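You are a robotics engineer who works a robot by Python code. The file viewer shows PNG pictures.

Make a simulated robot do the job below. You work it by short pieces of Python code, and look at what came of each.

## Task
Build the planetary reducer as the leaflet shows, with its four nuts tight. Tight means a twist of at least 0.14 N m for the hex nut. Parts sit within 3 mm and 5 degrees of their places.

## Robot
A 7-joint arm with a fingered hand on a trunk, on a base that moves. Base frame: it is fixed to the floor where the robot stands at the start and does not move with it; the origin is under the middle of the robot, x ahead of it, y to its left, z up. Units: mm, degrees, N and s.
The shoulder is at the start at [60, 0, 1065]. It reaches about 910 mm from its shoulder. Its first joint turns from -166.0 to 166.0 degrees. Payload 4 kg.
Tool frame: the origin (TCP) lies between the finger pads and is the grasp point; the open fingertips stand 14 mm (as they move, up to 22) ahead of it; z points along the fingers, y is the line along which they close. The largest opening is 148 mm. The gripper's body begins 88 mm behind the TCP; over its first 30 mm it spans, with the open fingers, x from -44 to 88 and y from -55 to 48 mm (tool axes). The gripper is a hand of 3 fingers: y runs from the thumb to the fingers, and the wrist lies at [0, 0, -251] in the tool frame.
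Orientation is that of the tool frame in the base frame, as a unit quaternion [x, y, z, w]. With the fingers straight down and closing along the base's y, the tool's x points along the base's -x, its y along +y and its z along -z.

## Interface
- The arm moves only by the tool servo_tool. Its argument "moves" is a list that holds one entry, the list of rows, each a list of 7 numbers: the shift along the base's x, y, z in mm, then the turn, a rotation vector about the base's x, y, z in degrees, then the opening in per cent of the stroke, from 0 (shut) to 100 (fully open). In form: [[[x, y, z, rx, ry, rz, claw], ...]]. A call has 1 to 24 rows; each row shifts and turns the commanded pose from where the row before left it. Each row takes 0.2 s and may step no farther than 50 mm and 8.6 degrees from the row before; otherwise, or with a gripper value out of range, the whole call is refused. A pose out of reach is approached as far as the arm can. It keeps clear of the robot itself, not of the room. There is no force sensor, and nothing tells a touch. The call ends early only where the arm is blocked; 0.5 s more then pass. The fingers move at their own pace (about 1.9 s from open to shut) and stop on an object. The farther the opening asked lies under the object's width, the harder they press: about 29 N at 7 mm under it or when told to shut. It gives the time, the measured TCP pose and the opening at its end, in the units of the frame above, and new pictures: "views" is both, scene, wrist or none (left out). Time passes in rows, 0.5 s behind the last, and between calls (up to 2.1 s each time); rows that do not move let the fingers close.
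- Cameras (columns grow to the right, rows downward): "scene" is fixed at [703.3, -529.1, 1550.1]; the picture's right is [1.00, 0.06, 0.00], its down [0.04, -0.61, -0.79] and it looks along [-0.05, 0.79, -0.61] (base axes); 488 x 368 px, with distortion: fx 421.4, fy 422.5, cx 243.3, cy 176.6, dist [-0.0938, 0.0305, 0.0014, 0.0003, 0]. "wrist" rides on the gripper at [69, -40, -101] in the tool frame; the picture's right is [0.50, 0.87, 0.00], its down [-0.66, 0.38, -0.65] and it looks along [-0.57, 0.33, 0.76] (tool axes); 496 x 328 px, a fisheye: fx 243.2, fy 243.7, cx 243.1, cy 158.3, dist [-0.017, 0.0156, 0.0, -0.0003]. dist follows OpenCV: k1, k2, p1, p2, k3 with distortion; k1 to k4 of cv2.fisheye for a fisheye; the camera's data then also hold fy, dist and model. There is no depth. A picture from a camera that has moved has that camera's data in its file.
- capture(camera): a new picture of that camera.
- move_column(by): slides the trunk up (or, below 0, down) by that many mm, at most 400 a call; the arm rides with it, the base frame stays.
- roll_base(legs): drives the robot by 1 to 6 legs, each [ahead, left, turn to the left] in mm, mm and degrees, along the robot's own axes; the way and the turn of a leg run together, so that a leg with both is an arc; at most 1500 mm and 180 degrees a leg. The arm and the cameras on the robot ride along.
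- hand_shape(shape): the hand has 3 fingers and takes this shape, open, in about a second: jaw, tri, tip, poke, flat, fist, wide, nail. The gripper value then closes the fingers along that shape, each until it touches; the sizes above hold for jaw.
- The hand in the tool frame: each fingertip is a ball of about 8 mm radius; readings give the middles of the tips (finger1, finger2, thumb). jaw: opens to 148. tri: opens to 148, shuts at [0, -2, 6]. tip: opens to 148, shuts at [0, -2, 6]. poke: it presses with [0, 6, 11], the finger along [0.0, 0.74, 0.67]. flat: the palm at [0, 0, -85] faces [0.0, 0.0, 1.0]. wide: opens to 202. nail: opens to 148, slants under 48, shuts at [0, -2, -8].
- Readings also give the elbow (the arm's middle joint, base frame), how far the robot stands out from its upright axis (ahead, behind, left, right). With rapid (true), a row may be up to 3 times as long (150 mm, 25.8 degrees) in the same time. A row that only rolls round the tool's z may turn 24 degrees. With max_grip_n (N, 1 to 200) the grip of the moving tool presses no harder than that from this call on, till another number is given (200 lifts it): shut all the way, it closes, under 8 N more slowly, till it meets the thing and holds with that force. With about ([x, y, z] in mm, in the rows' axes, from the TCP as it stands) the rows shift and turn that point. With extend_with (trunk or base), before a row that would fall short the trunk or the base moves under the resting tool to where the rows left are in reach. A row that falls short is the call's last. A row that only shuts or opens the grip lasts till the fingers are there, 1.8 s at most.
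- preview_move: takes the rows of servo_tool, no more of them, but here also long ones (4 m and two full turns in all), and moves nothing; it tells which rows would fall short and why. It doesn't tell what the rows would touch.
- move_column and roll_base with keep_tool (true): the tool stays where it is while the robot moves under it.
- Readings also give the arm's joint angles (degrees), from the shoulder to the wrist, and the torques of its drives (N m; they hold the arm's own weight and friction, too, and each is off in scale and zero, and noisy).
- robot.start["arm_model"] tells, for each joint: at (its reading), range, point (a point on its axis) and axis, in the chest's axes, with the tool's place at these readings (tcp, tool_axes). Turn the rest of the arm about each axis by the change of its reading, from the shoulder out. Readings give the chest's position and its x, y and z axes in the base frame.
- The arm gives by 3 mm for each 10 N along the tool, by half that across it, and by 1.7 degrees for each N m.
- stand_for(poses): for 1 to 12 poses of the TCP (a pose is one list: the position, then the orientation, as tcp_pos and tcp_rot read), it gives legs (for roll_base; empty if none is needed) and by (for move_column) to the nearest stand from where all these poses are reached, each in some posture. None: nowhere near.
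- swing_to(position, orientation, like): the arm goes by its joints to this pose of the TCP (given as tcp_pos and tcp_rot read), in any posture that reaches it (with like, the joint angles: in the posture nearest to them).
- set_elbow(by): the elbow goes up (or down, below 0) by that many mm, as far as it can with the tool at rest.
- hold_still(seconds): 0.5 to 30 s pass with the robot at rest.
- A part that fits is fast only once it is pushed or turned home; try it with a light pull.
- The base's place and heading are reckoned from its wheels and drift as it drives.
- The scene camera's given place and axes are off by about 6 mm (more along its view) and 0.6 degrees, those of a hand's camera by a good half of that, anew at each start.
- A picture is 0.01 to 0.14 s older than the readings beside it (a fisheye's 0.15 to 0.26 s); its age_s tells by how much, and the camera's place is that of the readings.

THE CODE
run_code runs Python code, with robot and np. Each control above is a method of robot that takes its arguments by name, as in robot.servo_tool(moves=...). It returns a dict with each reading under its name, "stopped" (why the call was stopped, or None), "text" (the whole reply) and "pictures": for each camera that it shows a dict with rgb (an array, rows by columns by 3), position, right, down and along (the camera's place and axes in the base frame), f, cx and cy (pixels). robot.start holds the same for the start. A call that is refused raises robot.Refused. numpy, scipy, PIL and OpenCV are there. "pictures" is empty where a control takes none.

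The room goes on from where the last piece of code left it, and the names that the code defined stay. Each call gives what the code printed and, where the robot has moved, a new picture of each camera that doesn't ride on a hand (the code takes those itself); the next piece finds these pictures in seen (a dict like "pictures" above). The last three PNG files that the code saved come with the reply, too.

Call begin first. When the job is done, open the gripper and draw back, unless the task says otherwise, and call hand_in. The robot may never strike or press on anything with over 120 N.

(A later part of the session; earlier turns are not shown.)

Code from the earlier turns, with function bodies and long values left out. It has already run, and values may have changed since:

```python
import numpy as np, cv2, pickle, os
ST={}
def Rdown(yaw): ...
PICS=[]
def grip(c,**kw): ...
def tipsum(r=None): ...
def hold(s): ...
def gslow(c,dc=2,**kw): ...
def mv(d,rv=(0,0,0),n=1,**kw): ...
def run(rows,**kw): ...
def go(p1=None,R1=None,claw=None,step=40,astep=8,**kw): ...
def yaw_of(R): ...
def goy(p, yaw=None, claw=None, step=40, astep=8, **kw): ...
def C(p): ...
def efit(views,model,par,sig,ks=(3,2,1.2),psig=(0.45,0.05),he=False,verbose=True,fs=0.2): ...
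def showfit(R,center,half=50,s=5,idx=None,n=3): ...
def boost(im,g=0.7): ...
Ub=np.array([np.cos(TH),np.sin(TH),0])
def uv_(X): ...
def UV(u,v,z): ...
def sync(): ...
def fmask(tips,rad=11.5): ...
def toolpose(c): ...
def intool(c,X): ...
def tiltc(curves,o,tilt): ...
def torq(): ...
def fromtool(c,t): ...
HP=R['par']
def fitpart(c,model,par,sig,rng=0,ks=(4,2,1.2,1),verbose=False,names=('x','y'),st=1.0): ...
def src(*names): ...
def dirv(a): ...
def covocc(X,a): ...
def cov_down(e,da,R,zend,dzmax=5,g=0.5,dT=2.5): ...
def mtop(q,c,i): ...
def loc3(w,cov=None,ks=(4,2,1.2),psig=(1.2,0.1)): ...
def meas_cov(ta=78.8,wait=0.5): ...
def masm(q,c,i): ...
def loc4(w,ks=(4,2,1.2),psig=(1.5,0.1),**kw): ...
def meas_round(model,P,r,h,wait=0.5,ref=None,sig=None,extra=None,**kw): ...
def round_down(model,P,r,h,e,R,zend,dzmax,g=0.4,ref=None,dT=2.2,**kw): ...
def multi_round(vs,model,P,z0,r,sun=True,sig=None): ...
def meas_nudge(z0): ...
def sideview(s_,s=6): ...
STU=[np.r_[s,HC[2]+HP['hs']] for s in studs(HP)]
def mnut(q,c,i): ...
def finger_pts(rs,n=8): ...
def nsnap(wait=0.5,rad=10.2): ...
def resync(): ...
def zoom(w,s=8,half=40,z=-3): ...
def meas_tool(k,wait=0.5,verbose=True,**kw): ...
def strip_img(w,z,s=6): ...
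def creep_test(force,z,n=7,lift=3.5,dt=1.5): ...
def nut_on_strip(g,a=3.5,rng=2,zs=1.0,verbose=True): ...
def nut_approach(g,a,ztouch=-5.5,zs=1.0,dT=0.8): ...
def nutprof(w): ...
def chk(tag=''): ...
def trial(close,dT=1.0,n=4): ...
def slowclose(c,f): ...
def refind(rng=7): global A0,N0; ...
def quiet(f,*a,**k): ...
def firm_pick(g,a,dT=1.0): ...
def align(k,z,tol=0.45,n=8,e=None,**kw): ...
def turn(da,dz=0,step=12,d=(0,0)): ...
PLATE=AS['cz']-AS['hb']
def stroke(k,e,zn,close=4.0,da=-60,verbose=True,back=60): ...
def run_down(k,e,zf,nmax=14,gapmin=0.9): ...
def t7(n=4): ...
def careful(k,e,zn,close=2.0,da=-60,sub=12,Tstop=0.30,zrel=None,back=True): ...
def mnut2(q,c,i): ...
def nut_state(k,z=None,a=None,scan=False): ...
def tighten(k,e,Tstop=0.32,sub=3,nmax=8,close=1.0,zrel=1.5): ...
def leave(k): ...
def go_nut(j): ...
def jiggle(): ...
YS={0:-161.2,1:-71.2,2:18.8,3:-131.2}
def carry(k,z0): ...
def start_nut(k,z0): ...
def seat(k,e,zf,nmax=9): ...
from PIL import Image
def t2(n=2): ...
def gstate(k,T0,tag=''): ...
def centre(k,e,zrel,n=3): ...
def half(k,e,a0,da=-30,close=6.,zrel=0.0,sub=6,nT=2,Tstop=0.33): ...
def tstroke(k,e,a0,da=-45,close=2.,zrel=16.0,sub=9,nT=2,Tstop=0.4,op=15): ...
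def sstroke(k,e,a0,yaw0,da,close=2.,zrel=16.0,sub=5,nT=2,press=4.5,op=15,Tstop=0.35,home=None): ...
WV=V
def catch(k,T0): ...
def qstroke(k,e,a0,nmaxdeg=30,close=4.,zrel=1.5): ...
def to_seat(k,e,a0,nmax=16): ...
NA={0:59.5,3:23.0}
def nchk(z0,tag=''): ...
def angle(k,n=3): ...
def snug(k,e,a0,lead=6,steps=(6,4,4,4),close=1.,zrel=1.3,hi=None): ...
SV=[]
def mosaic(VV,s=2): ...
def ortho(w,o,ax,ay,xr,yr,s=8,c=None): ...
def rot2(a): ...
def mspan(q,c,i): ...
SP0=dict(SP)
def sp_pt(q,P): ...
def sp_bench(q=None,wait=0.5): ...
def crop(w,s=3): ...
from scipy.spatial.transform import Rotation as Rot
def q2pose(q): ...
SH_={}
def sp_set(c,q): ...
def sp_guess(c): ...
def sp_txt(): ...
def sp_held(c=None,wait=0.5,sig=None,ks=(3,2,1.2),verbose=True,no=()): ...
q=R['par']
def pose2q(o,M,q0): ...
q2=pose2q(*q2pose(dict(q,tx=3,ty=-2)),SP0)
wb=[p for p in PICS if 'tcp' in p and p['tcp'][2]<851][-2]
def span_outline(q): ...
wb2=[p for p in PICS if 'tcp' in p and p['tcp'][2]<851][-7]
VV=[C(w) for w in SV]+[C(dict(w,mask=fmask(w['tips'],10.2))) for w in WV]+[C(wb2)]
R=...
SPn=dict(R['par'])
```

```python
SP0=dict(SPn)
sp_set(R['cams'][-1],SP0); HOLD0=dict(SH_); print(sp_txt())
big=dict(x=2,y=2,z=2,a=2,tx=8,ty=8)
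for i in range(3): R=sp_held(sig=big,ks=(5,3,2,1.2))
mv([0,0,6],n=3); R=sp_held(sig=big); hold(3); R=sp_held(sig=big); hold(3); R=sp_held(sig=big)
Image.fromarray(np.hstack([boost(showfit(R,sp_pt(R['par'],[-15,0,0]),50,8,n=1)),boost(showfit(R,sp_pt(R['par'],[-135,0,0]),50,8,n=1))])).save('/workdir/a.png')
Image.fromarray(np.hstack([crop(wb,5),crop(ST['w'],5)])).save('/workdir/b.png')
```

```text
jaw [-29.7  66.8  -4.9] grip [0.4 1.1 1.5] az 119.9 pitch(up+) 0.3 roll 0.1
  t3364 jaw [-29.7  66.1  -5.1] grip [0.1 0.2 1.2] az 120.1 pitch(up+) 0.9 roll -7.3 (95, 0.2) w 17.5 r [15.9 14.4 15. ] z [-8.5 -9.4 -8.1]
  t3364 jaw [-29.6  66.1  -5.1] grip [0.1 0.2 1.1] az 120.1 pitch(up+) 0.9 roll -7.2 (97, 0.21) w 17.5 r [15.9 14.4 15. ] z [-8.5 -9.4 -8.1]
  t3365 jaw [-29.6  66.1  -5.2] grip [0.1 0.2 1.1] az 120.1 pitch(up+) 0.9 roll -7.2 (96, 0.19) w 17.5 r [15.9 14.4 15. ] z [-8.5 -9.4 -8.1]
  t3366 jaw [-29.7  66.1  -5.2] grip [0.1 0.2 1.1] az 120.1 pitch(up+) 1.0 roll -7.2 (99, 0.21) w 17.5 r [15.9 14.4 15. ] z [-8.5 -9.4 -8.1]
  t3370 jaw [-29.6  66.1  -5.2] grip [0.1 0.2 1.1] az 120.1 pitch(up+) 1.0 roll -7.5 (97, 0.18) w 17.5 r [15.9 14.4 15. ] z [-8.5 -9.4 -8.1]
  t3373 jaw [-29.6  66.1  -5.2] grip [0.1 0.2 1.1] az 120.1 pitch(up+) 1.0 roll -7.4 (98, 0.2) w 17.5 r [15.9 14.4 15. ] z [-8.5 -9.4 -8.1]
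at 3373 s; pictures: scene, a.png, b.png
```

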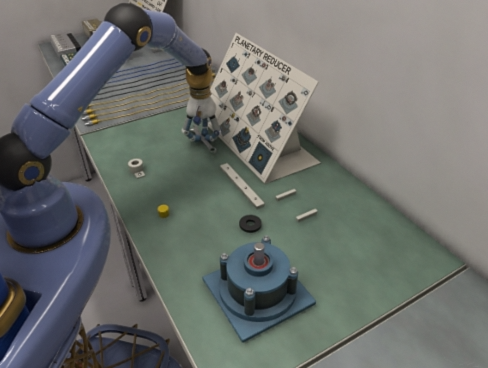

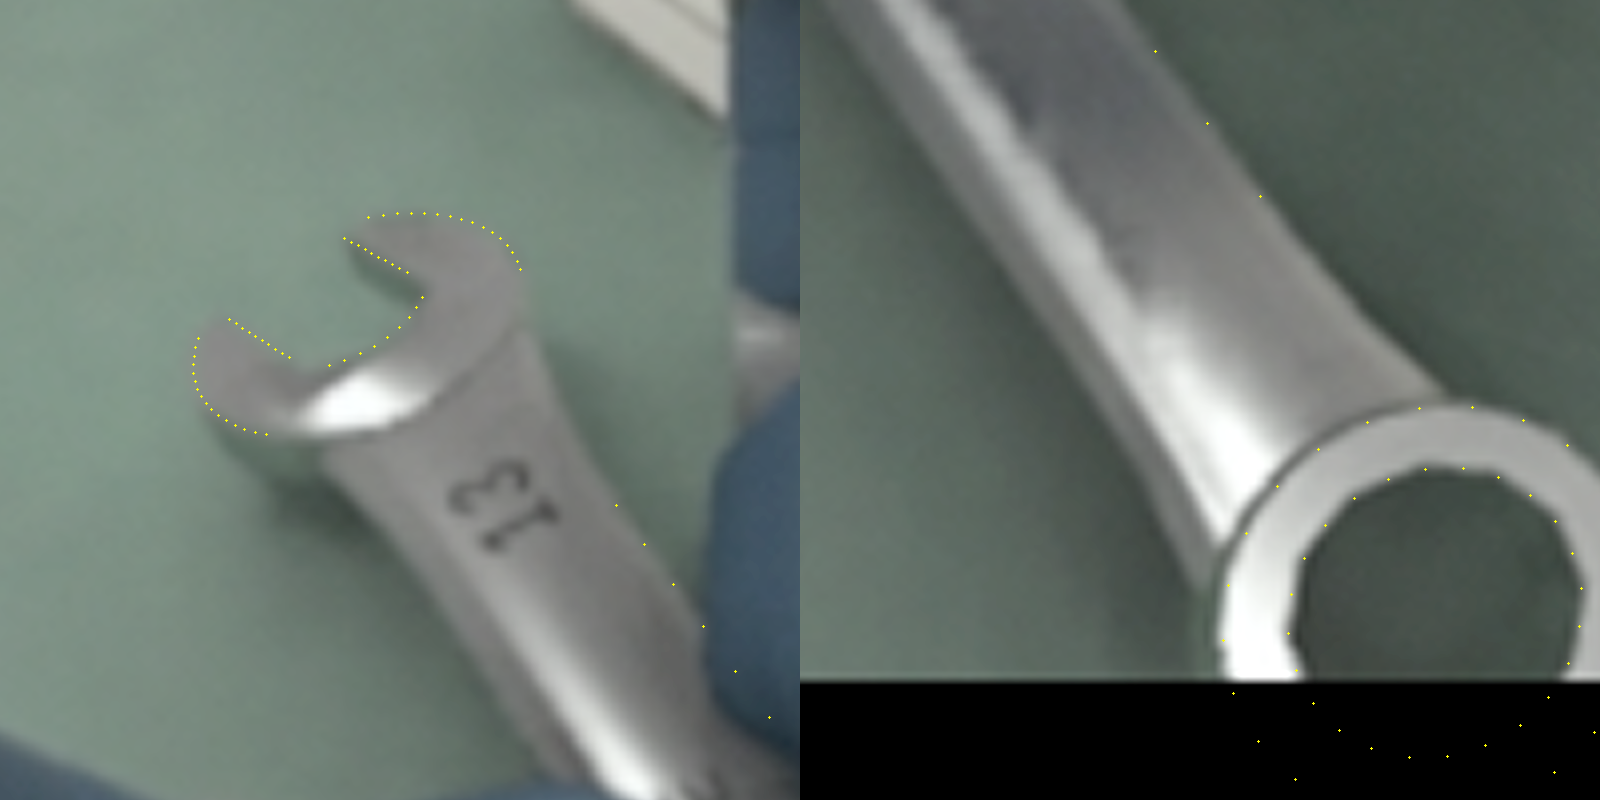

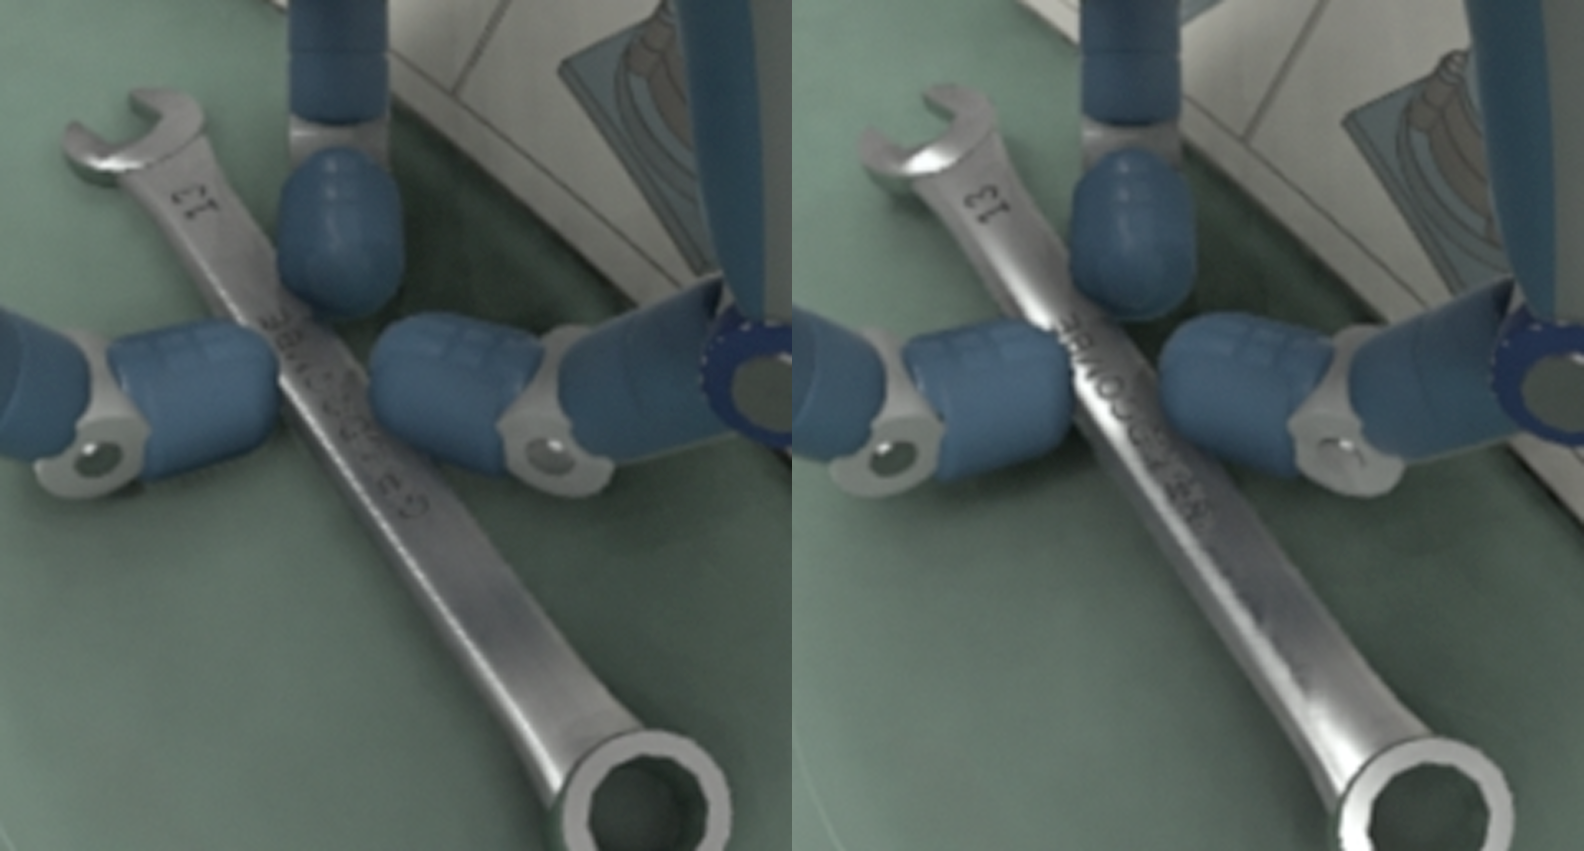

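```python
jiggle(); jiggle(); turn(8,0,8); turn(-8,0,8); R=sp_held(sig=big)
am=robot.start['arm_model']; print(am)
print({k_:v for k_,v in ST['r'].items() if k_ not in ('pictures','text')})
```

```text
t3378 jaw [-28.2  66.8  -6.2] grip [-0.1  0.2  0.2] az 119.4 pitch(up+) 2.5 roll -19.8 (37, 0.2) w 9.7 r [15.8  7.1  9. ] z [ -6.2 -13.1 -12. ]
{'at': [-9.75, -3.7, -5.57, 90.71, -0.36, 92.93, -85.88], 'range': [[-164.0, 164.0], [-84.0, 118.0], [-147.0, 147.0], [2.0, 147.0], [-164.0, 164.0], [-115.0, 115.0], [-172.0, 172.0]], 'point': [[60.0, -0.1, -161.7], [60.0, -0.1, 0.2], [53.6, -1.2, 101.0], [74.9, -1.1, 338.4], [176.1, 6.0, 380.3], [395.2, 22.0, 391.7], [395.2, 22.0, 321.7]], 'axis': [[0.0, 0.0001, -1.0], [-0.1693, 0.9856, 0.0001], [-0.0636, -0.011, 0.9979], [-0.0731, 0.9973, 0.0063], [0.996, 0.0727, 0.0518], [-0.0728, 0.9973, 0.0], [0.0007, 0.0, -1.0]], 'slides': [False, False, False, False, False, False, False], 'tcp': [395.3, 22.0, 141.0], 'tool_axes': [[-1.0, -0.001, -0.0007], [-0.001, 1.0, 0.0], [0.0007, 0.0, -1.0]]}
{'stopped': None, 'clock': 3377.7, 'tcp_pos': [499.9, 561.9, 860.9], 'tcp_rot': [-0.513, 0.858, 0.002, -0.001], 'gripper_width': 9.7, 'shape': 'nail', 'fingertips': [[13.4, 8.4, -6.2], [-7.0, 0.9, -13.1], [0.1, -9.0, -12.0]], 'joint angles': [33.4, 52.4, 19.4, 79.6, -19.5, 51.2, -78.1], 'joint torques': [0.5, -17.95, 1.77, -5.67, -0.09, 0.02, 0.03], 'elbow': [411.9, 298.2, 1285.4], 'trunk travel left (down, up)': [-544.0, 46.0], 'robot x, y, heading': [225.7, 13.5, 82.5], 'stands out': [642.0, 304.0, 341.0, 297.0], 'chest position': [225.6, 15.1, 1108.7], 'chest axes': [[0.1305, 0.9914, -0.0001], [-0.9914, 0.1305, 0.0], [0.0, 0.0001, 1.0]]}
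at 3378 s; pictures: scene
```

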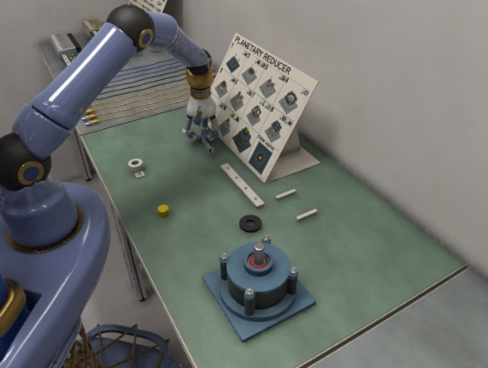

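```python
w=nsnap(); print(tipsum())
Image.fromarray(mosaic([w],3)[:,:1488]).save('/workdir/a.png')
```

```text
w 9.7 r [15.8  7.1  9. ] z [ -6.2 -13.1 -12. ]
at 3378 s; pictures: scene, a.png
```

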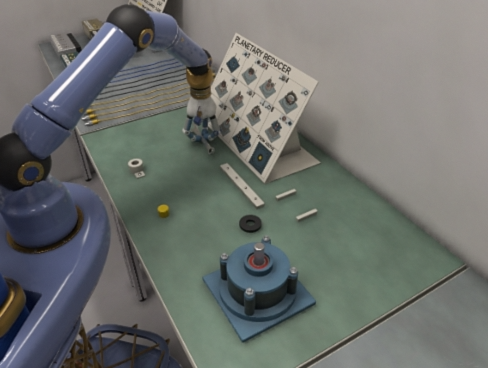

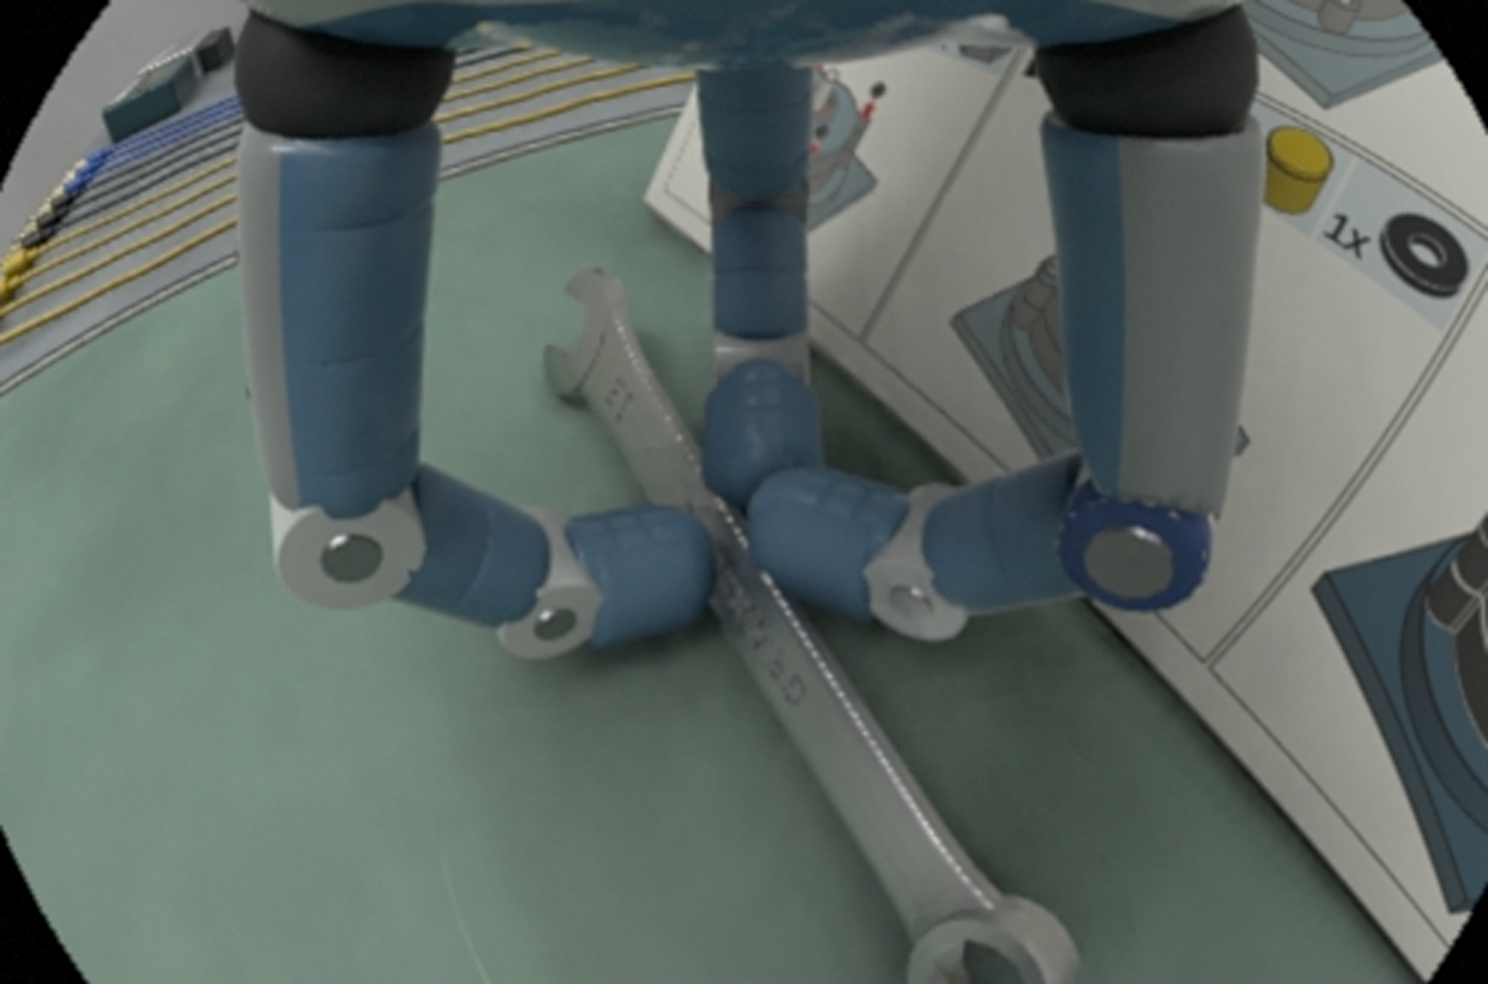

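```python
T0=t2(2); ims=[]
for i in range(3):
    mv([0,0,-1.2]); print(torq()[1]-T0,tipsum())
    if torq()[1]-T0>0.8: break
gslow(10,0.8); ims.append(crop(nsnap())); print(tipsum()); gslow(16,0.6); ims.append(crop(nsnap())); gslow(24,0.8); ims.append(crop(nsnap())); print(tipsum())
Image.fromarray(np.hstack(ims)).save('/workdir/a.png')
```

```text
0.5450000000000017 w 9.7 r [15.8  7.1  9. ] z [ -6.2 -13.1 -12. ]
0.1750000000000007 w 9.7 r [15.8  7.1  9. ] z [ -6.2 -13.1 -12. ]
0.6050000000000004 w 9.7 r [15.8  7.1  9. ] z [ -6.2 -13.1 -12. ]
w 15.4 r [15.6 16.  15.8] z [-8.6 -8.4 -7.7]
w 35.1 r [25.4 26.3 24.5] z [-7.8 -8.  -8.4]
at 3388 s; pictures: scene, a.png
```

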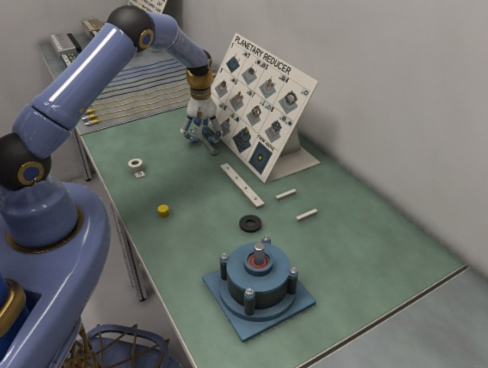

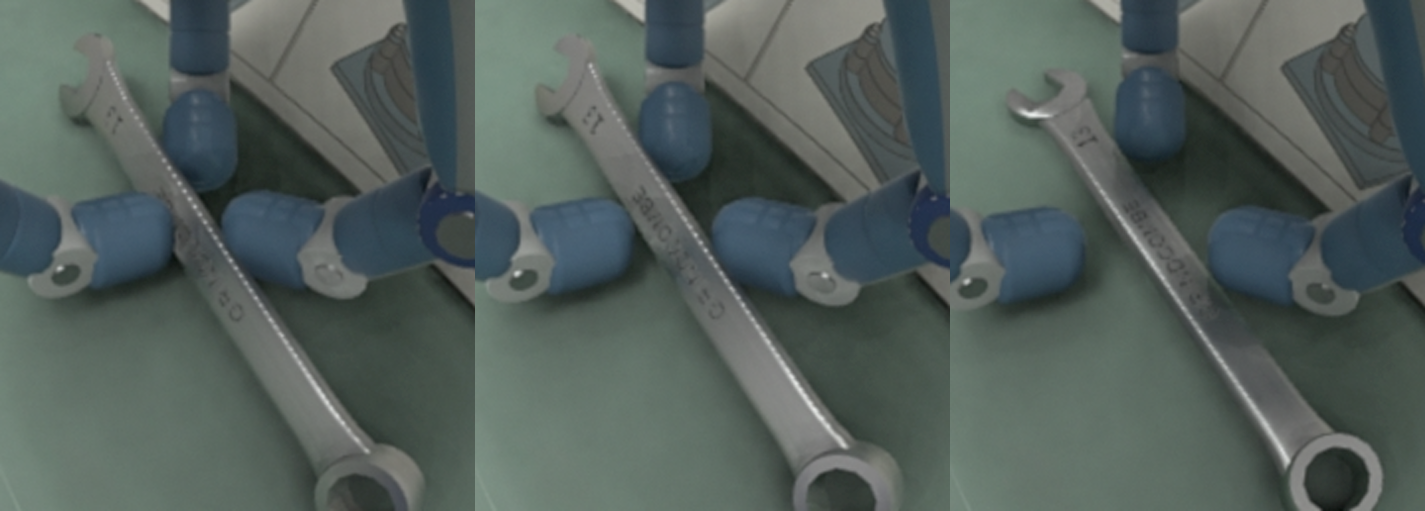

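```python
def sp_bench(q=None,wait=0.5,rng=0,verbose=True):
    w=nsnap(wait,11); R=fitpart(w,mspan,q or SPB,dict(x=3,y=3,z=0.4,a=1.5),ks=(3,2,1.2),rng=rng); q=R['par']
    G=sp_pt(q,[-72,q['hy']-3.9,-4.6]); R['g']=intool(C(w),G); ST['w']=w
    if verbose: print('  grip pt in tool',R['g'],'a-yaw %.1f'%(q['a']-yaw_of(ST['R'])),R['q'],'T2 %.1f'%torq()[1])
    return R
def sp_down(dTt=1.5):
    global SPB
    R=sp_bench(rng=8); SPB=dict(R['par'],z=SP0['z']); assert R['q'][0]>70
    turn(SPB['a']-60-ST['yaw']) if abs(SPB['a']-60-ST['yaw'])>0.5 else None
    for i in range(5):
        R=sp_bench(verbose=False)
        if np.hypot(*R['g'][:2])<0.8 and R['g'][2]<10: break
        mv(ST['cR'].apply((R['g']-[0,0,7])*[0.7,0.7,0.7]),n=2)
    T0=t2(2)
    for i in range(14):
        d=ST['cR'].apply(R['g']*[0.4,0.4,0]); d[2]=-2.0 if R['g'][2]>5 else -0.9; mv(d); R=sp_bench(verbose=False)
        if (torq()[1]-T0>dTt and R['g'][2]<2.5) or R['g'][2]<-3: break
    R=sp_bench(); print(tipsum(),'dT %.1f'%(torq()[1]-T0),ST['p']); return R,T0
SPB=dict(SP0); mv([0,0,4],n=2)
R,T0=sp_down(1.8)
gslow(17,1.5,max_grip_n=6); gslow(6,0.8); hold(1.0); R=sp_bench(); print(tipsum(),'dT %.1f'%(torq()[1]-T0)); sp_set(C(ST['w']),R['par']); print(sp_txt()); ims=[crop(ST['w'])]
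mv([0,0,8],n=4); R=sp_held(sig=big); ims.append(crop(ST['w']))
Image.fromarray(np.hstack(ims)).save('/workdir/a.png')
```

```text
grip pt in tool [-4.22 -0.44 12.63] a-yaw 59.7 (115, 0.16) T2 -17.6
  grip pt in tool [ 0.31  0.43 -0.41] a-yaw 59.7 (107, 0.16) T2 -14.5
w 35.4 r [25.5 24.6 25.4] z [-8.4 -8.  -7. ] dT 3.5 [502.9 564.3 848.8]
  grip pt in tool [ 0.33  0.52 -1.13] a-yaw 59.6 (101, 0.14) T2 -16.0
w 18.9 r [17.3 14.3 16.2] z [ -9.5 -10.6  -9.3] dT 2.0
jaw [-30.3  66.   -5.6] grip [0.3 0.5 0.3] az 120.3 pitch(up+) -0.1 roll -0.0
  t3410 jaw [-31.1  65.4  -4.5] grip [0.5 0.3 0.2] az 121.1 pitch(up+) -1.1 roll 0.8 (47, 0.18) w 14.3 r [16.  13.4 12.8] z [ -7.5 -10.2  -9.8]
at 3410 s; pictures: scene, a.png
```

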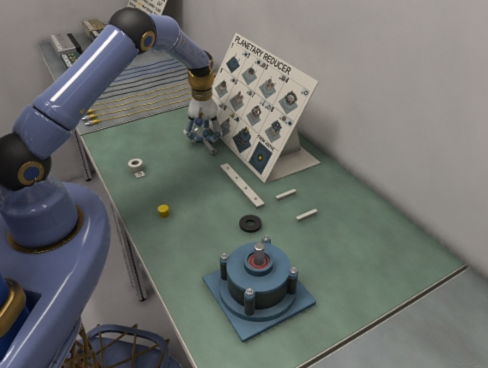

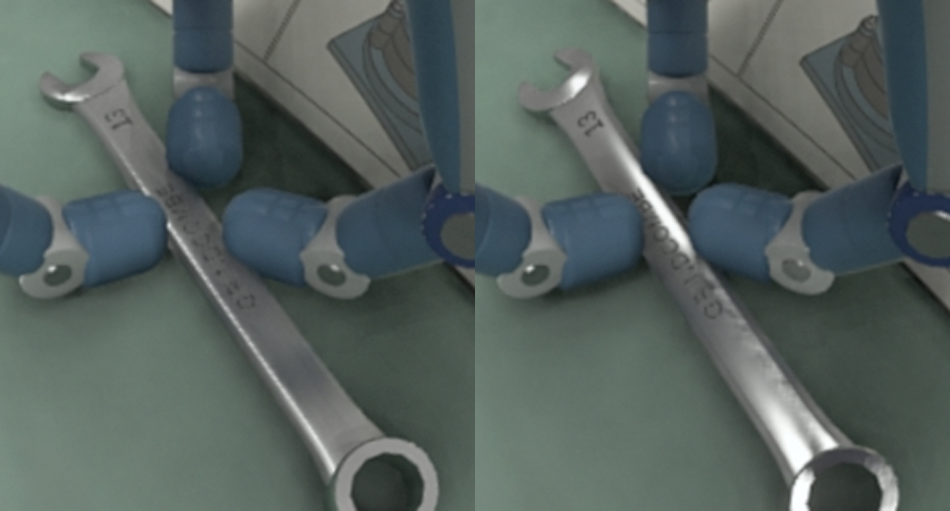

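```python
import time
print(tipsum()); mv([0,0,-4],n=3); gslow(16,0.8); gslow(24,1.0); hold(0.5); mv([0,0,25],n=4)
R=sp_bench(rng=8); SPB=dict(R['par'],z=SP0['z']); print(uv_(R['X']),SPB['a'])
Image.fromarray(crop(ST['w'],5)).save('/workdir/a.png')
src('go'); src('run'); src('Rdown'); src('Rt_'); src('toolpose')
```

```text
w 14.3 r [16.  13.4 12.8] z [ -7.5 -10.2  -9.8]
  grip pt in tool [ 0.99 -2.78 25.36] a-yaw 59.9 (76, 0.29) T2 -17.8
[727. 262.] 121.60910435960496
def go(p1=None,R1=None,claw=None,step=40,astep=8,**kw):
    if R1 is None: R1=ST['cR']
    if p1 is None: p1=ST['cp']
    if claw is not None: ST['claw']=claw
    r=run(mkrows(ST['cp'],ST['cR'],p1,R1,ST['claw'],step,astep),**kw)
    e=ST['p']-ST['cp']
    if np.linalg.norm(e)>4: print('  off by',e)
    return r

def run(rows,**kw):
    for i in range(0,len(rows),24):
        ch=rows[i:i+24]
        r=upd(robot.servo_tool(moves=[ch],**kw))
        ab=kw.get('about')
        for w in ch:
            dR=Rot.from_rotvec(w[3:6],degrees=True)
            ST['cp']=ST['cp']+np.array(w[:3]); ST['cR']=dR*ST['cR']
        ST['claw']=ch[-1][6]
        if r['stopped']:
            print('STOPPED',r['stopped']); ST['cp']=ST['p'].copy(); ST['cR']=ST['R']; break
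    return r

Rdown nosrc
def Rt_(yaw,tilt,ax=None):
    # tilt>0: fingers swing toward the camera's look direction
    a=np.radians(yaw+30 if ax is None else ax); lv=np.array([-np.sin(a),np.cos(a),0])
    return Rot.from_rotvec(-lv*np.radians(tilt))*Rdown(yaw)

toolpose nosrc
at 3418 s; pictures: scene, a.png
```

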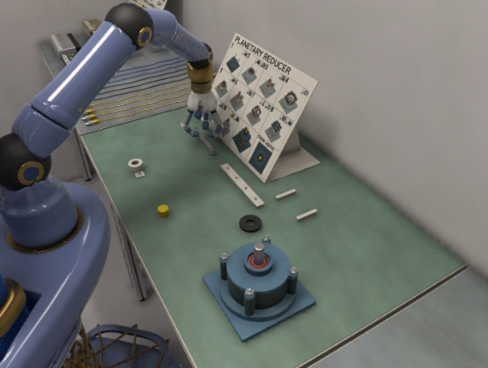

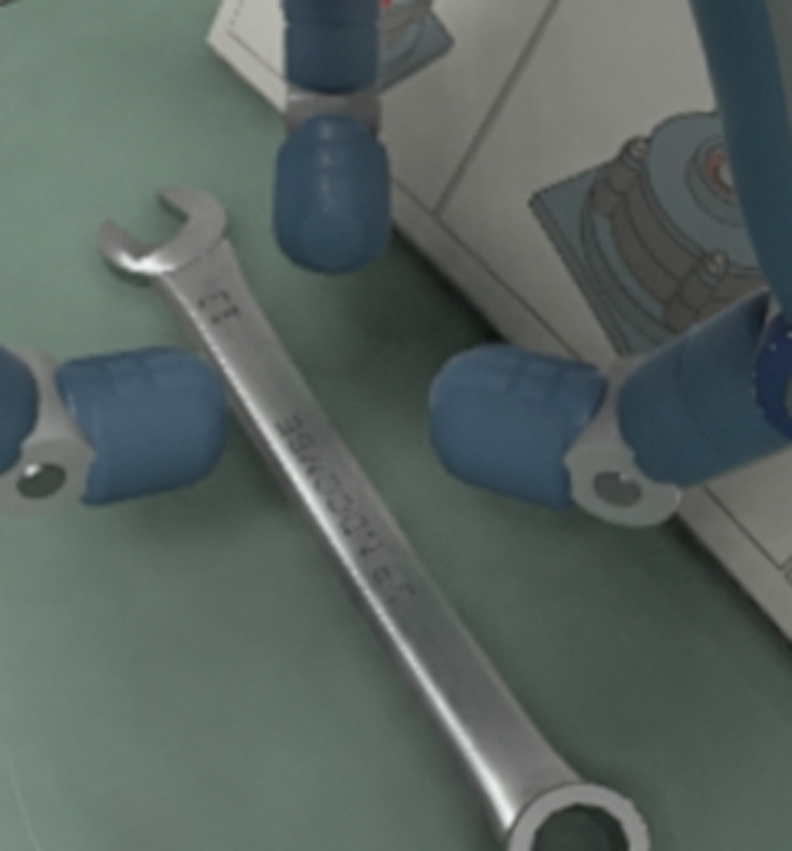

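```python
R,T0=sp_down(0.8); gslow(17,2,max_grip_n=3); gslow(10,1.5); mv(-Ub*24+[0,0,1.0],n=5); gslow(22,2); mv([0,0,25],n=3)
SPB['x']-=Ub[0]*22; SPB['y']-=Ub[1]*22; R=sp_bench(rng=6); SPB=dict(R['par'],z=SP0['z']); print(uv_(R['X']),SPB['a'])
TILT=20.; PIN=np.array([0,7.2,-8.3])          # middle of the pinch line in the tool frame
def Rsp(D,tilt=TILT):
    lv=dirv(D+90); return Rot.from_rotvec(lv*np.radians(tilt))*Rdown(D-90)
Rr=Rsp(SPB['a']); print('thumb, fingers',Rr.apply([[0,-10.5,-8.3],[12.5,7.2,-8.3],[-12.5,7.2,-8.3]])[:,2])
GX=-77.
def sp2(q=None,rng=0):
    w=nsnap(0.5,11); R=fitpart(w,mspan,q or SPB,dict(x=3,y=3,z=0.4,a=1.5),ks=(3,2,1.2),rng=rng); q=R['par']; c=C(w); ST['w']=w
    R['g']=sp_pt(q,[GX,q['hy'],-5.0+8.3])-fromtool(c,PIN); return R
G=sp_pt(SPB,[GX,SPB['hy'],3.3]); ST['yaw']=SPB['a']-90
go(G-Rr.apply(PIN)+[0,0,25],Rr,claw=17,step=15,astep=6); R=sp2(); print(R['g'],R['q'],tipsum())
Image.fromarray(mosaic([ST['w']],3)[:,:1488]).save('/workdir/a.png')
```

```text
grip pt in tool [-0.36 -1.58 26.43] a-yaw 60.0 (83, 0.22) T2 -17.8
  grip pt in tool [-0.94 -0.29 -0.38] a-yaw 60.0 (74, 0.21) T2 -17.0
w 35.7 r [25.7 25.7 24.9] z [-8.2 -8.2 -7.7] dT 1.0 [503.  563.6 850.6]
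  grip pt in tool [-2.08 -0.17 25.55] a-yaw 59.0 (107, 0.17) T2 -16.8
[705. 265.] 120.73824695798862
thumb, fingers [11.39  5.34  5.34]
  off by [ 3.44  1.89 -0.8 ]
[ -1.74  -2.26 -24.2 ] (67, 0.09) w 24.4 r [21.  20.3 20.8] z [-7.6 -8.  -7.9]
at 3441 s; pictures: scene, a.png
```

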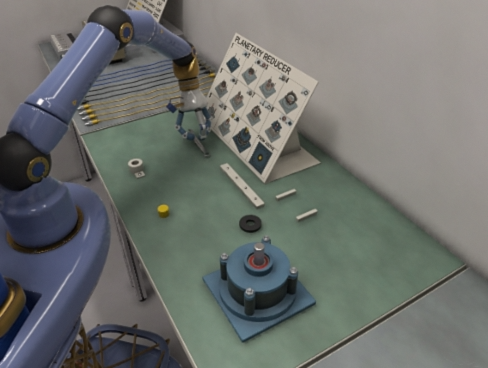

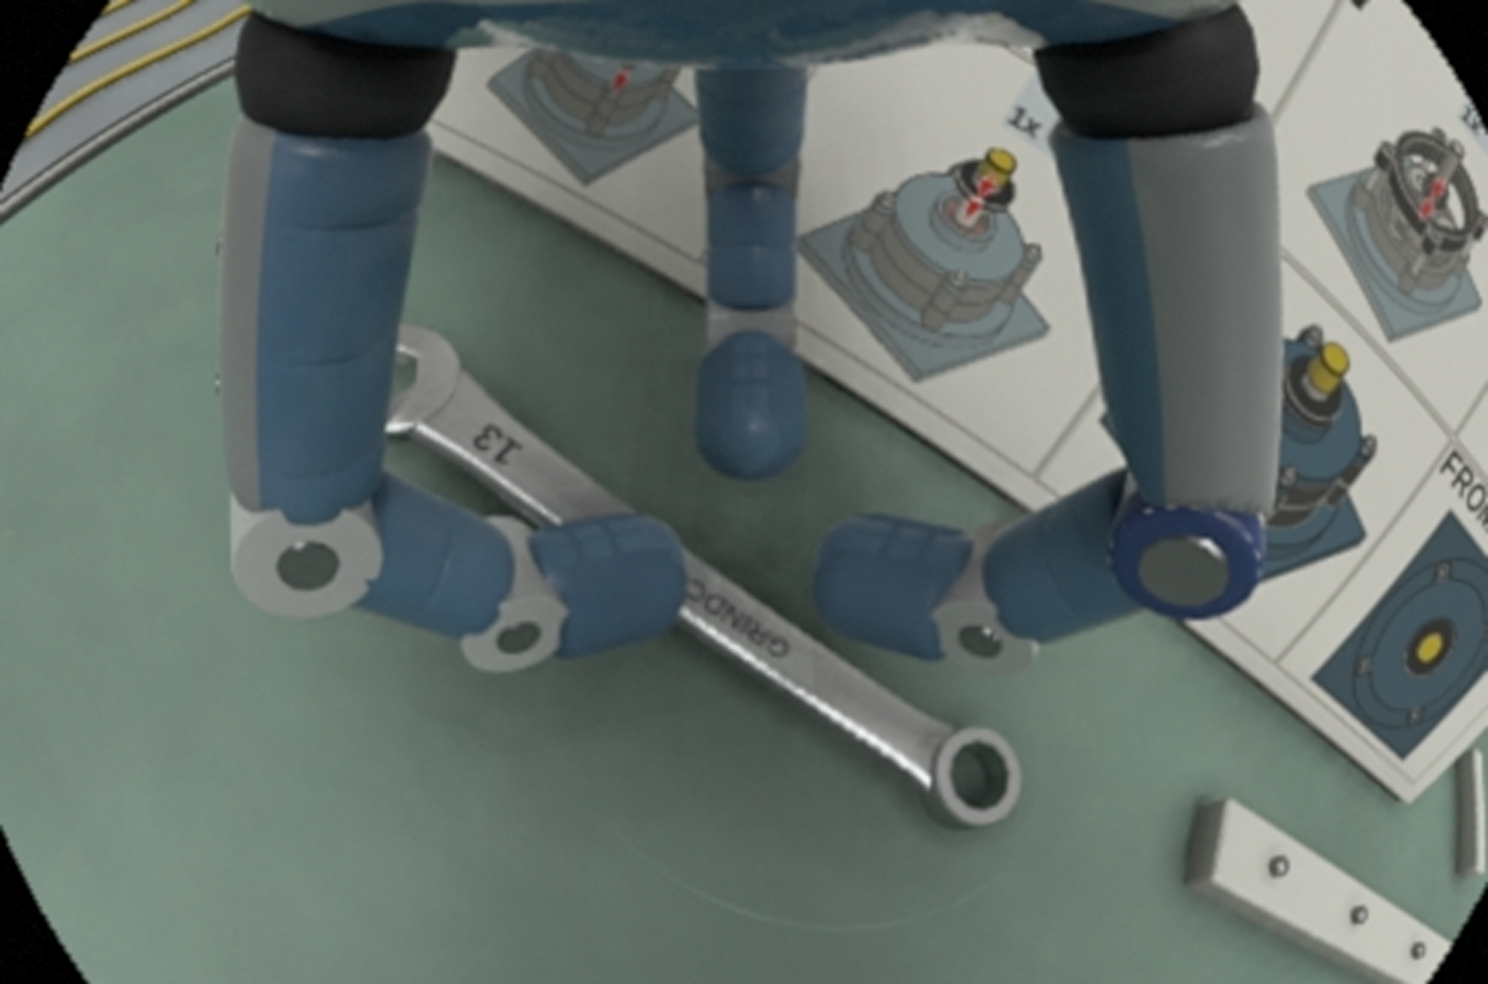

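```python
def sp_txt():
    M=SH_['M']; g=SH_['t']+M@[GX,SP0['hy'],3.3]-PIN; Mw=Rsp(0).as_matrix()@M
    return 'pinch off %s az %.1f pitch(up+) %.1f roll %.1f'%(np.round(Rsp(0).apply(g),1),np.degrees(np.arctan2(Mw[1,0],Mw[0,0])),np.degrees(np.arcsin(Mw[2,0])),np.degrees(np.arcsin(Mw[2,1])))
def sp2_down(R,dTt=1.3):
    for i in range(5):
        if np.hypot(*R['g'][:2])<0.8 and R['g'][2]>-10: break
        mv((R['g']+[0,0,7])*[0.7,0.7,0.8],n=2); R=sp2()
    T0=t2(2)
    for i in range(14):
        d=R['g']*0.4; d[2]=-2.0 if R['g'][2]<-5 else -0.9; mv(d); R=sp2()
        if (torq()[1]-T0>dTt and R['g'][2]>-2.5) or R['g'][2]>3: break
    print(R['g'],R['q'],tipsum(),'dT %.1f'%(torq()[1]-T0)); return R,T0
R,T0=sp2_down(R); ims=[mosaic([ST['w']],2)[:,:992]]
gslow(12,1.5,max_grip_n=8); gslow(4,0.7); hold(0.8); R=sp2(); sp_set(C(ST['w']),R['par']); print(sp_txt(),tipsum(),'dT %.1f'%(torq()[1]-T0)); ims.append(mosaic([ST['w']],2)[:,:992])
mv([0,0,8],n=4); R=sp_held(sig=big,ks=(5,3,2,1.2)); ims.append(mosaic([ST['w']],2)[:,:992]); hold(2); R=sp_held(sig=big); ims.append(mosaic([ST['w']],2)[:,:992])
Image.fromarray(np.vstack([np.hstack(ims[:2]),np.hstack(ims[2:])])).save('/workdir/a.png')
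```

```text
[ 0.44  0.04 -1.43] (62, 0.1) w 25.1 r [19.9 20.1 20.8] z [-9.6 -9.7 -7.9] dT 1.3
pinch off [ 0.5 -0.6 -0.3] az -0.6 pitch(up+) 0.0 roll -0.1 w 12.1 r [12.5 14.3  9.9] z [ -9.1  -8.3 -11.4] dT -0.2
  t3471 pinch off [0.  0.3 1.2] az -1.8 pitch(up+) -1.4 roll 14.5 (31, 0.31) w 12.1 r [12.7 14.3  9.9] z [-10.   -8.3 -11.4]
  t3473 pinch off [0.4 0.2 1.6] az -2.0 pitch(up+) -1.3 roll 15.1 (31, 0.54) w 12.1 r [12.7 14.3  9.9] z [-10.   -8.3 -11.4]
at 3473 s; pictures: scene, a.png
```

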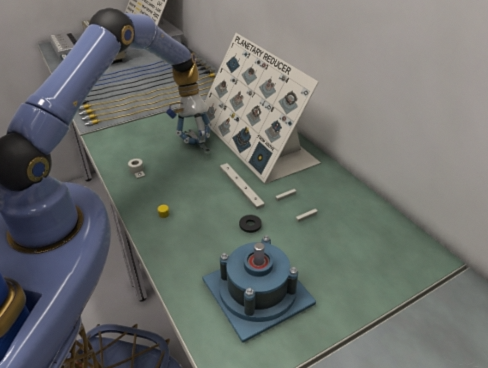

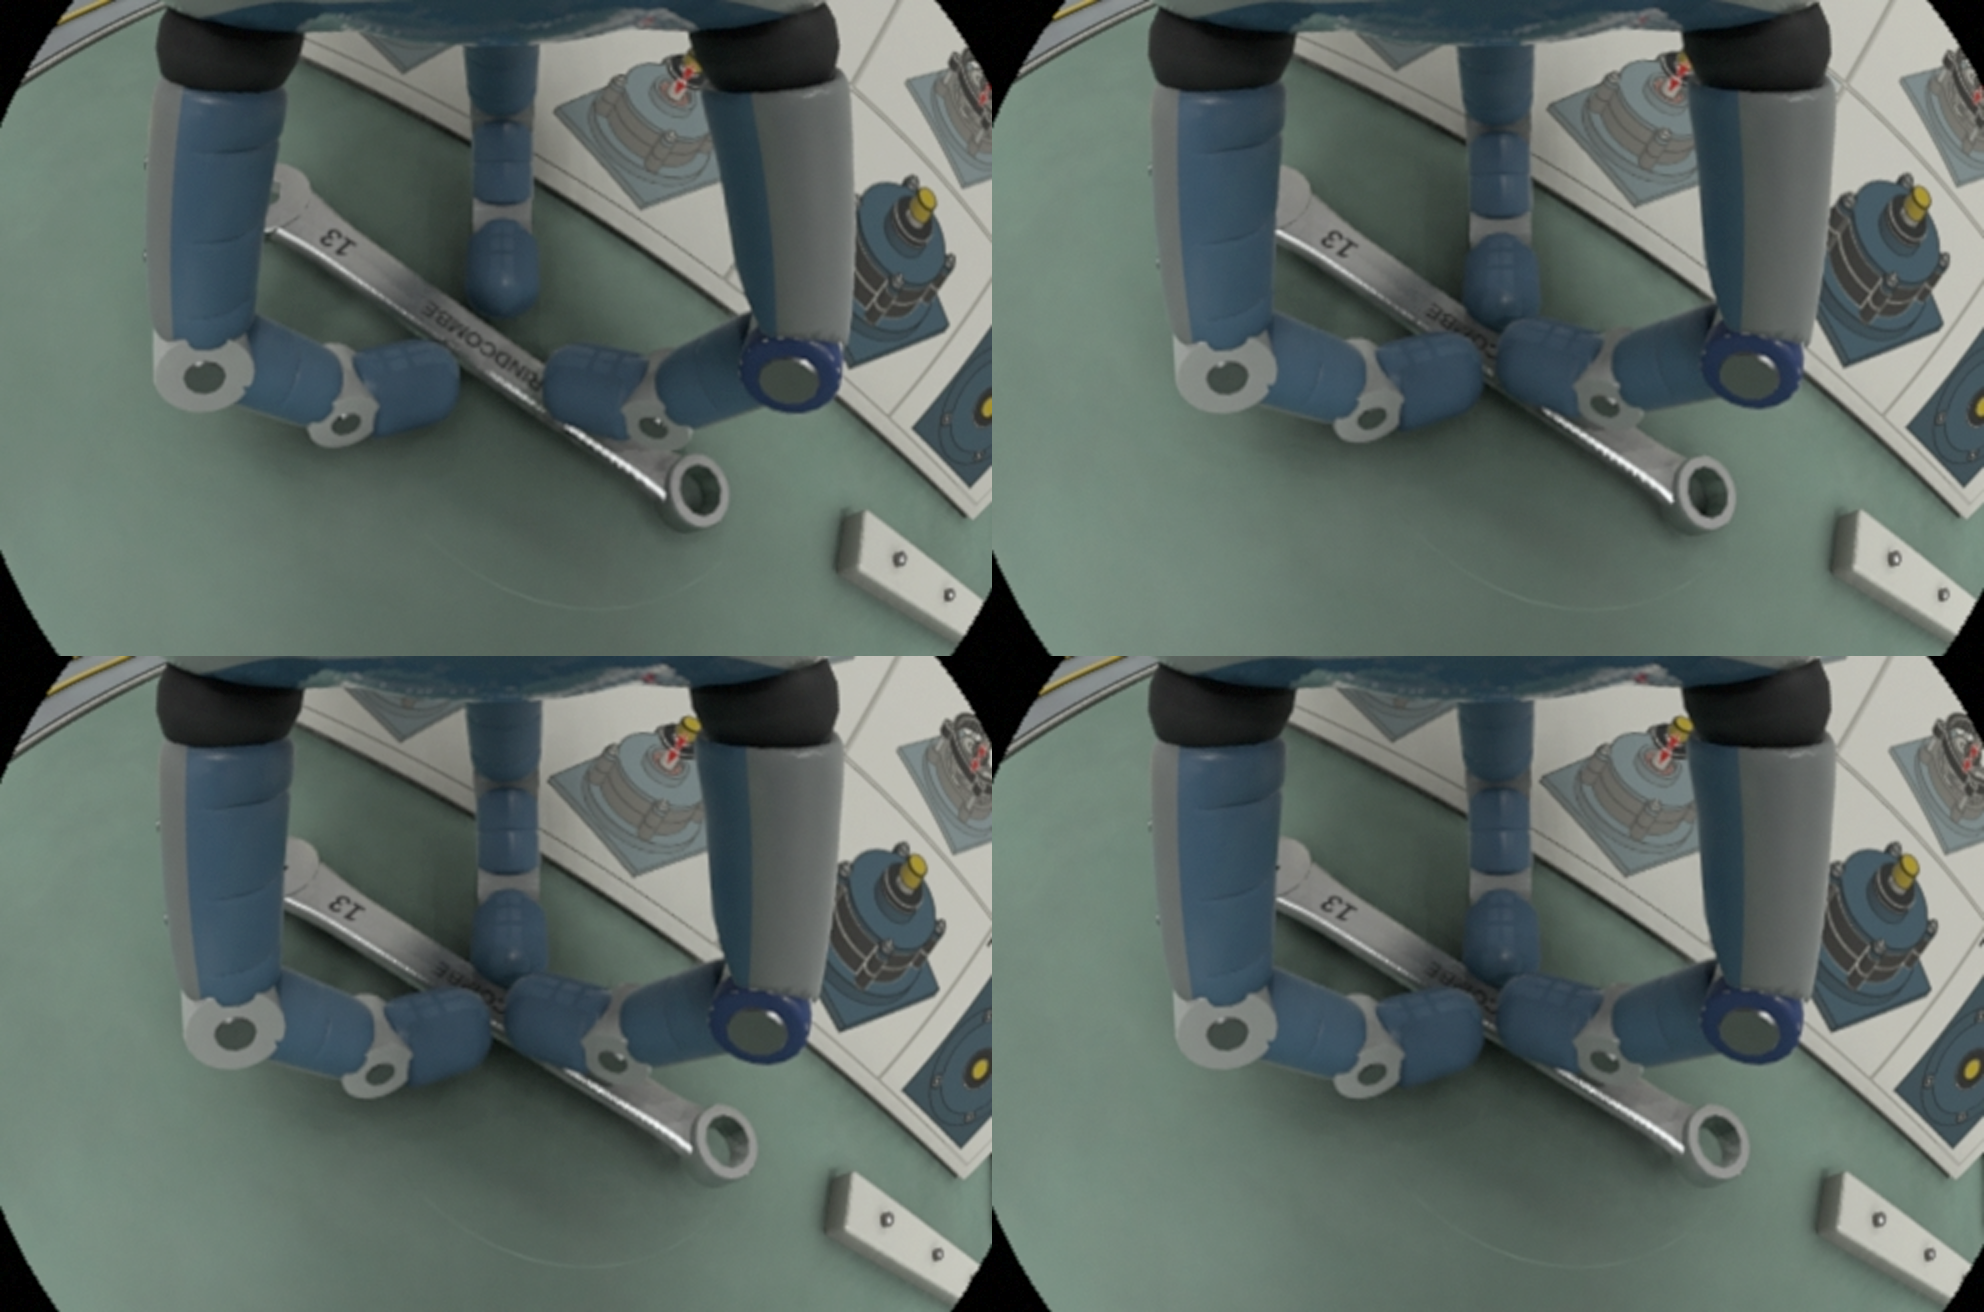

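```python
mv([0,0,-7],n=4); gslow(18,1.0); hold(0.5); mv([0,0,30],n=4)
ST['yaw']=SPB['a']-90; goy(ST['cp'],SPB['a']-60,claw=24,step=15,astep=6)
R,T0=sp_down(0.8); d=np.array([SP0['x']-SPB['x'],SP0['y']-SPB['y'],0]); print(d)
gslow(17,2,max_grip_n=3); gslow(10,1.5); mv(d+[0,0,1.0],n=5); gslow(24,2); mv([0,0,30],n=3,max_grip_n=200)
SPB['x'],SPB['y']=SP0['x'],SP0['y']; R=sp_bench(rng=6); print('off from start',R['X']-[SP0['x'],SP0['y'],SP0['z']],R['par']['a']-SP0['a'])
Image.fromarray(crop(ST['w'],5)).save('/workdir/a.png')
goy(ST['cp']-Ub*30+[0,0,50],step=20); goy(np.r_[ST['cp'][:2],1020],step=25); grip(13)
```

```text
grip pt in tool [-10.52  10.69  33.83] a-yaw 60.7 (127, 0.14) T2 -16.4
  grip pt in tool [ 0.62  0.56 -0.14] a-yaw 60.8 (110, 0.21) T2 -16.0
w 35.3 r [25.5 26.  25.6] z [-7.8 -8.1 -8. ] dT 1.4 [485.5 549.2 850.3]
[12.71  8.21  0.  ]
  grip pt in tool [-0.98  0.36 30.37] a-yaw 60.0 (82, 0.21) T2 -17.1
off from start [-0.85  0.36 -0.51] -1.2375303903716457
at 3509 s; pictures: scene, a.png
```

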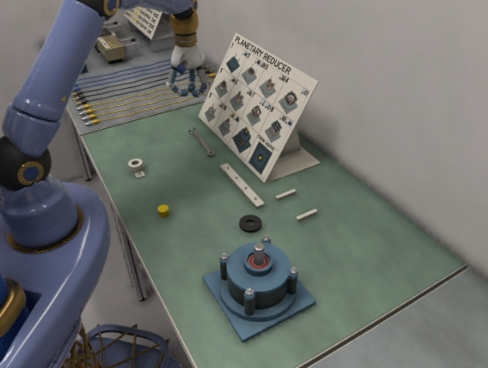

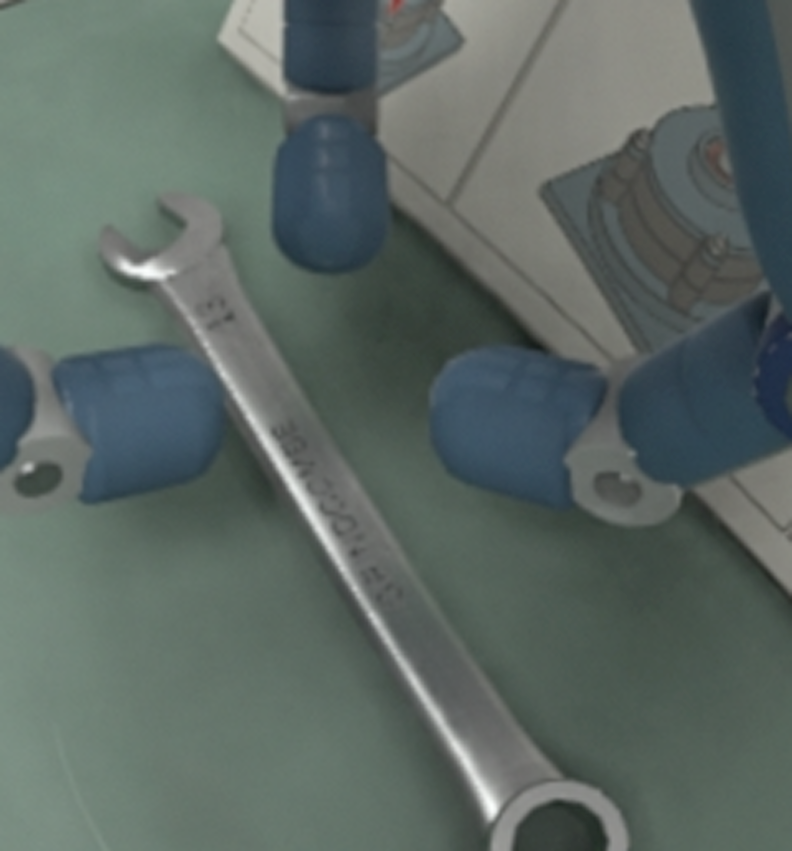

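```python
def visit(k):
    s=STU[k]; phi=HP['ha']+90*k; grip(13)
    goy(np.r_[ST['cp'][:2],max(1012,ST['cp'][2])],step=20); goy(np.r_[s[:2],1012],YS[k],step=30); sync()
    goy(np.r_[(s+dirv(phi)*4)[:2],985],step=12); goy(s+[0,0,14],step=10)
    e=quiet(align,k,5.0,skip=(k,)); e=centre(k,e,4.0,n=6); return e
def trial(k,e,a0,zrel=1.3,lead=0,prof=(0.,0.),steps=(10,5,5),press=0.,dz=0.,mg=200,tag='',nT=2,Tstop=0.36):
    hi=YS[k]+12; y=hi-((hi-(a0-30-lead))%60)
    turn(y-ST['yaw'],0,20); e=meas_tool(k,verbose=False,skip=(k,)); e=centre(k,e,zrel,n=5); z0=e[2]+STU[k][2]-PLATE
    T20=torq()[1]; out=[]; d2=[]; rr=[]; close=prof[-1]; p0=ST['p'][2]; dn=0
    for i,s in enumerate(steps):
        pre=[[0,0,-press/2 if j>=len(prof)-2 else 0,0,0,0,c] for j,c in enumerate(prof)] if i==0 else []
        run(pre+[[0,0,-dz,0,0,-s,close]],max_grip_n=mg); ST['yaw']-=s; ST['claw']=close; dn+=dz
        T=t7(nT); out.append(T); d2.append(torq()[1]-T20); t=np.array(ST['r']['fingertips']); rr.append(np.hypot(t[:,0],t[:,1]).mean())
        if T>Tstop or (i>0 and T<max(out)-0.06): break
    bb=z0+ST['p'][2]-p0-t[:,2].max()-8.3; w=ST['r']['gripper_width']
    run([[0,0,(press+dn)/2,0,0,0,13.]]*2,max_grip_n=200); ST['claw']=13.; hold(0.5); turn(YS[k]-ST['yaw'],0,20)
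    NA[k]=a0-5; e,a,A,gap,R=angle(k,2); NA[k]=a
    print('%s t%.0f y%.0f z%.1f nut %.1f T7'%(tag,ST['r']['clock'],y-YS[k],z0,a-a0),np.round(out,2),'dT2',np.round(d2,1),'r',np.round(rr,1),'w %.1f clear %.1f a'%(w,bb),A)
    LOG.append((k,tag,max(out),a-a0,bb)); return e,a
LOG=[]
k=2; e=visit(k); e,a0,A,gap,R=angle(k); print(a0,A,gap)
slow=tuple(np.arange(11,0.9,-0.7))
e,a0=trial(k,e,a0,1.3,0,tag='A fast')
e,a0=trial(k,e,a0,0.3,0,tag='B low')
e,a0=trial(k,e,a0,2.3,0,tag='C high')
e,a0=trial(k,e,a0,1.0,0,prof=slow,tag='D slow')
e,a0=trial(k,e,a0,1.3,0,prof=(7.,4.,0.,0.),press=2.5,tag='E press')
e,a0=trial(k,e,a0,1.0,14,prof=(7.,4.,0.,0.),steps=(3,3,3),tag='G lead')
```

```text
off by [ 1.94  4.04 -1.1 ]
  off by [ 2.65 -0.16 -3.8 ]
48.02294700585501 [48.  48.  48.9] 0.31
A fast t3541 y-1 z1.6 nut -1.9 T7 [0.28 0.29 0.3 ] dT2 [2.4 1.9 1.9] r [12.2 12.3 12.5] w 8.4 clear 2.6 a [45.3 46.9]
B low t3558 y-3 z0.8 nut -19.3 T7 [0.1  0.1  0.11] dT2 [1.2 1.3 0.3] r [11.3 11.2 11.2] w 8.0 clear -0.0 a [26.9 26.7]
C high t3573 y-22 z2.1 nut -4.9 T7 [0.09 0.15 0.23] dT2 [1.9 1.3 1.8] r [12.5 12.1 12.2] w 7.6 clear 1.9 a [21.7 22.2]
D slow t3587 y-27 z1.5 nut -0.9 T7 [0.05 0.16 0.22] dT2 [1.9 2.1 1.8] r [12.7 12.4 12.8] w 11.0 clear 1.0 a [21.  21.1]
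E press t3603 y-28 z1.8 nut -11.9 T7 [0.16 0.22 0.22] dT2 [4.1 4.1 3.2] r [12.3 12.3 12. ] w 10.6 clear 1.5 a [ 6.7 11.6]
G lead t3615 y6 z1.1 nut -3.5 T7 [0.16 0.18 0.15] dT2 [-0.4 -1.1  0.2] r [12.6 12.7 13. ] w 12.0 clear 3.1 a [6.  5.3]
at 3615 s; pictures: scene
```

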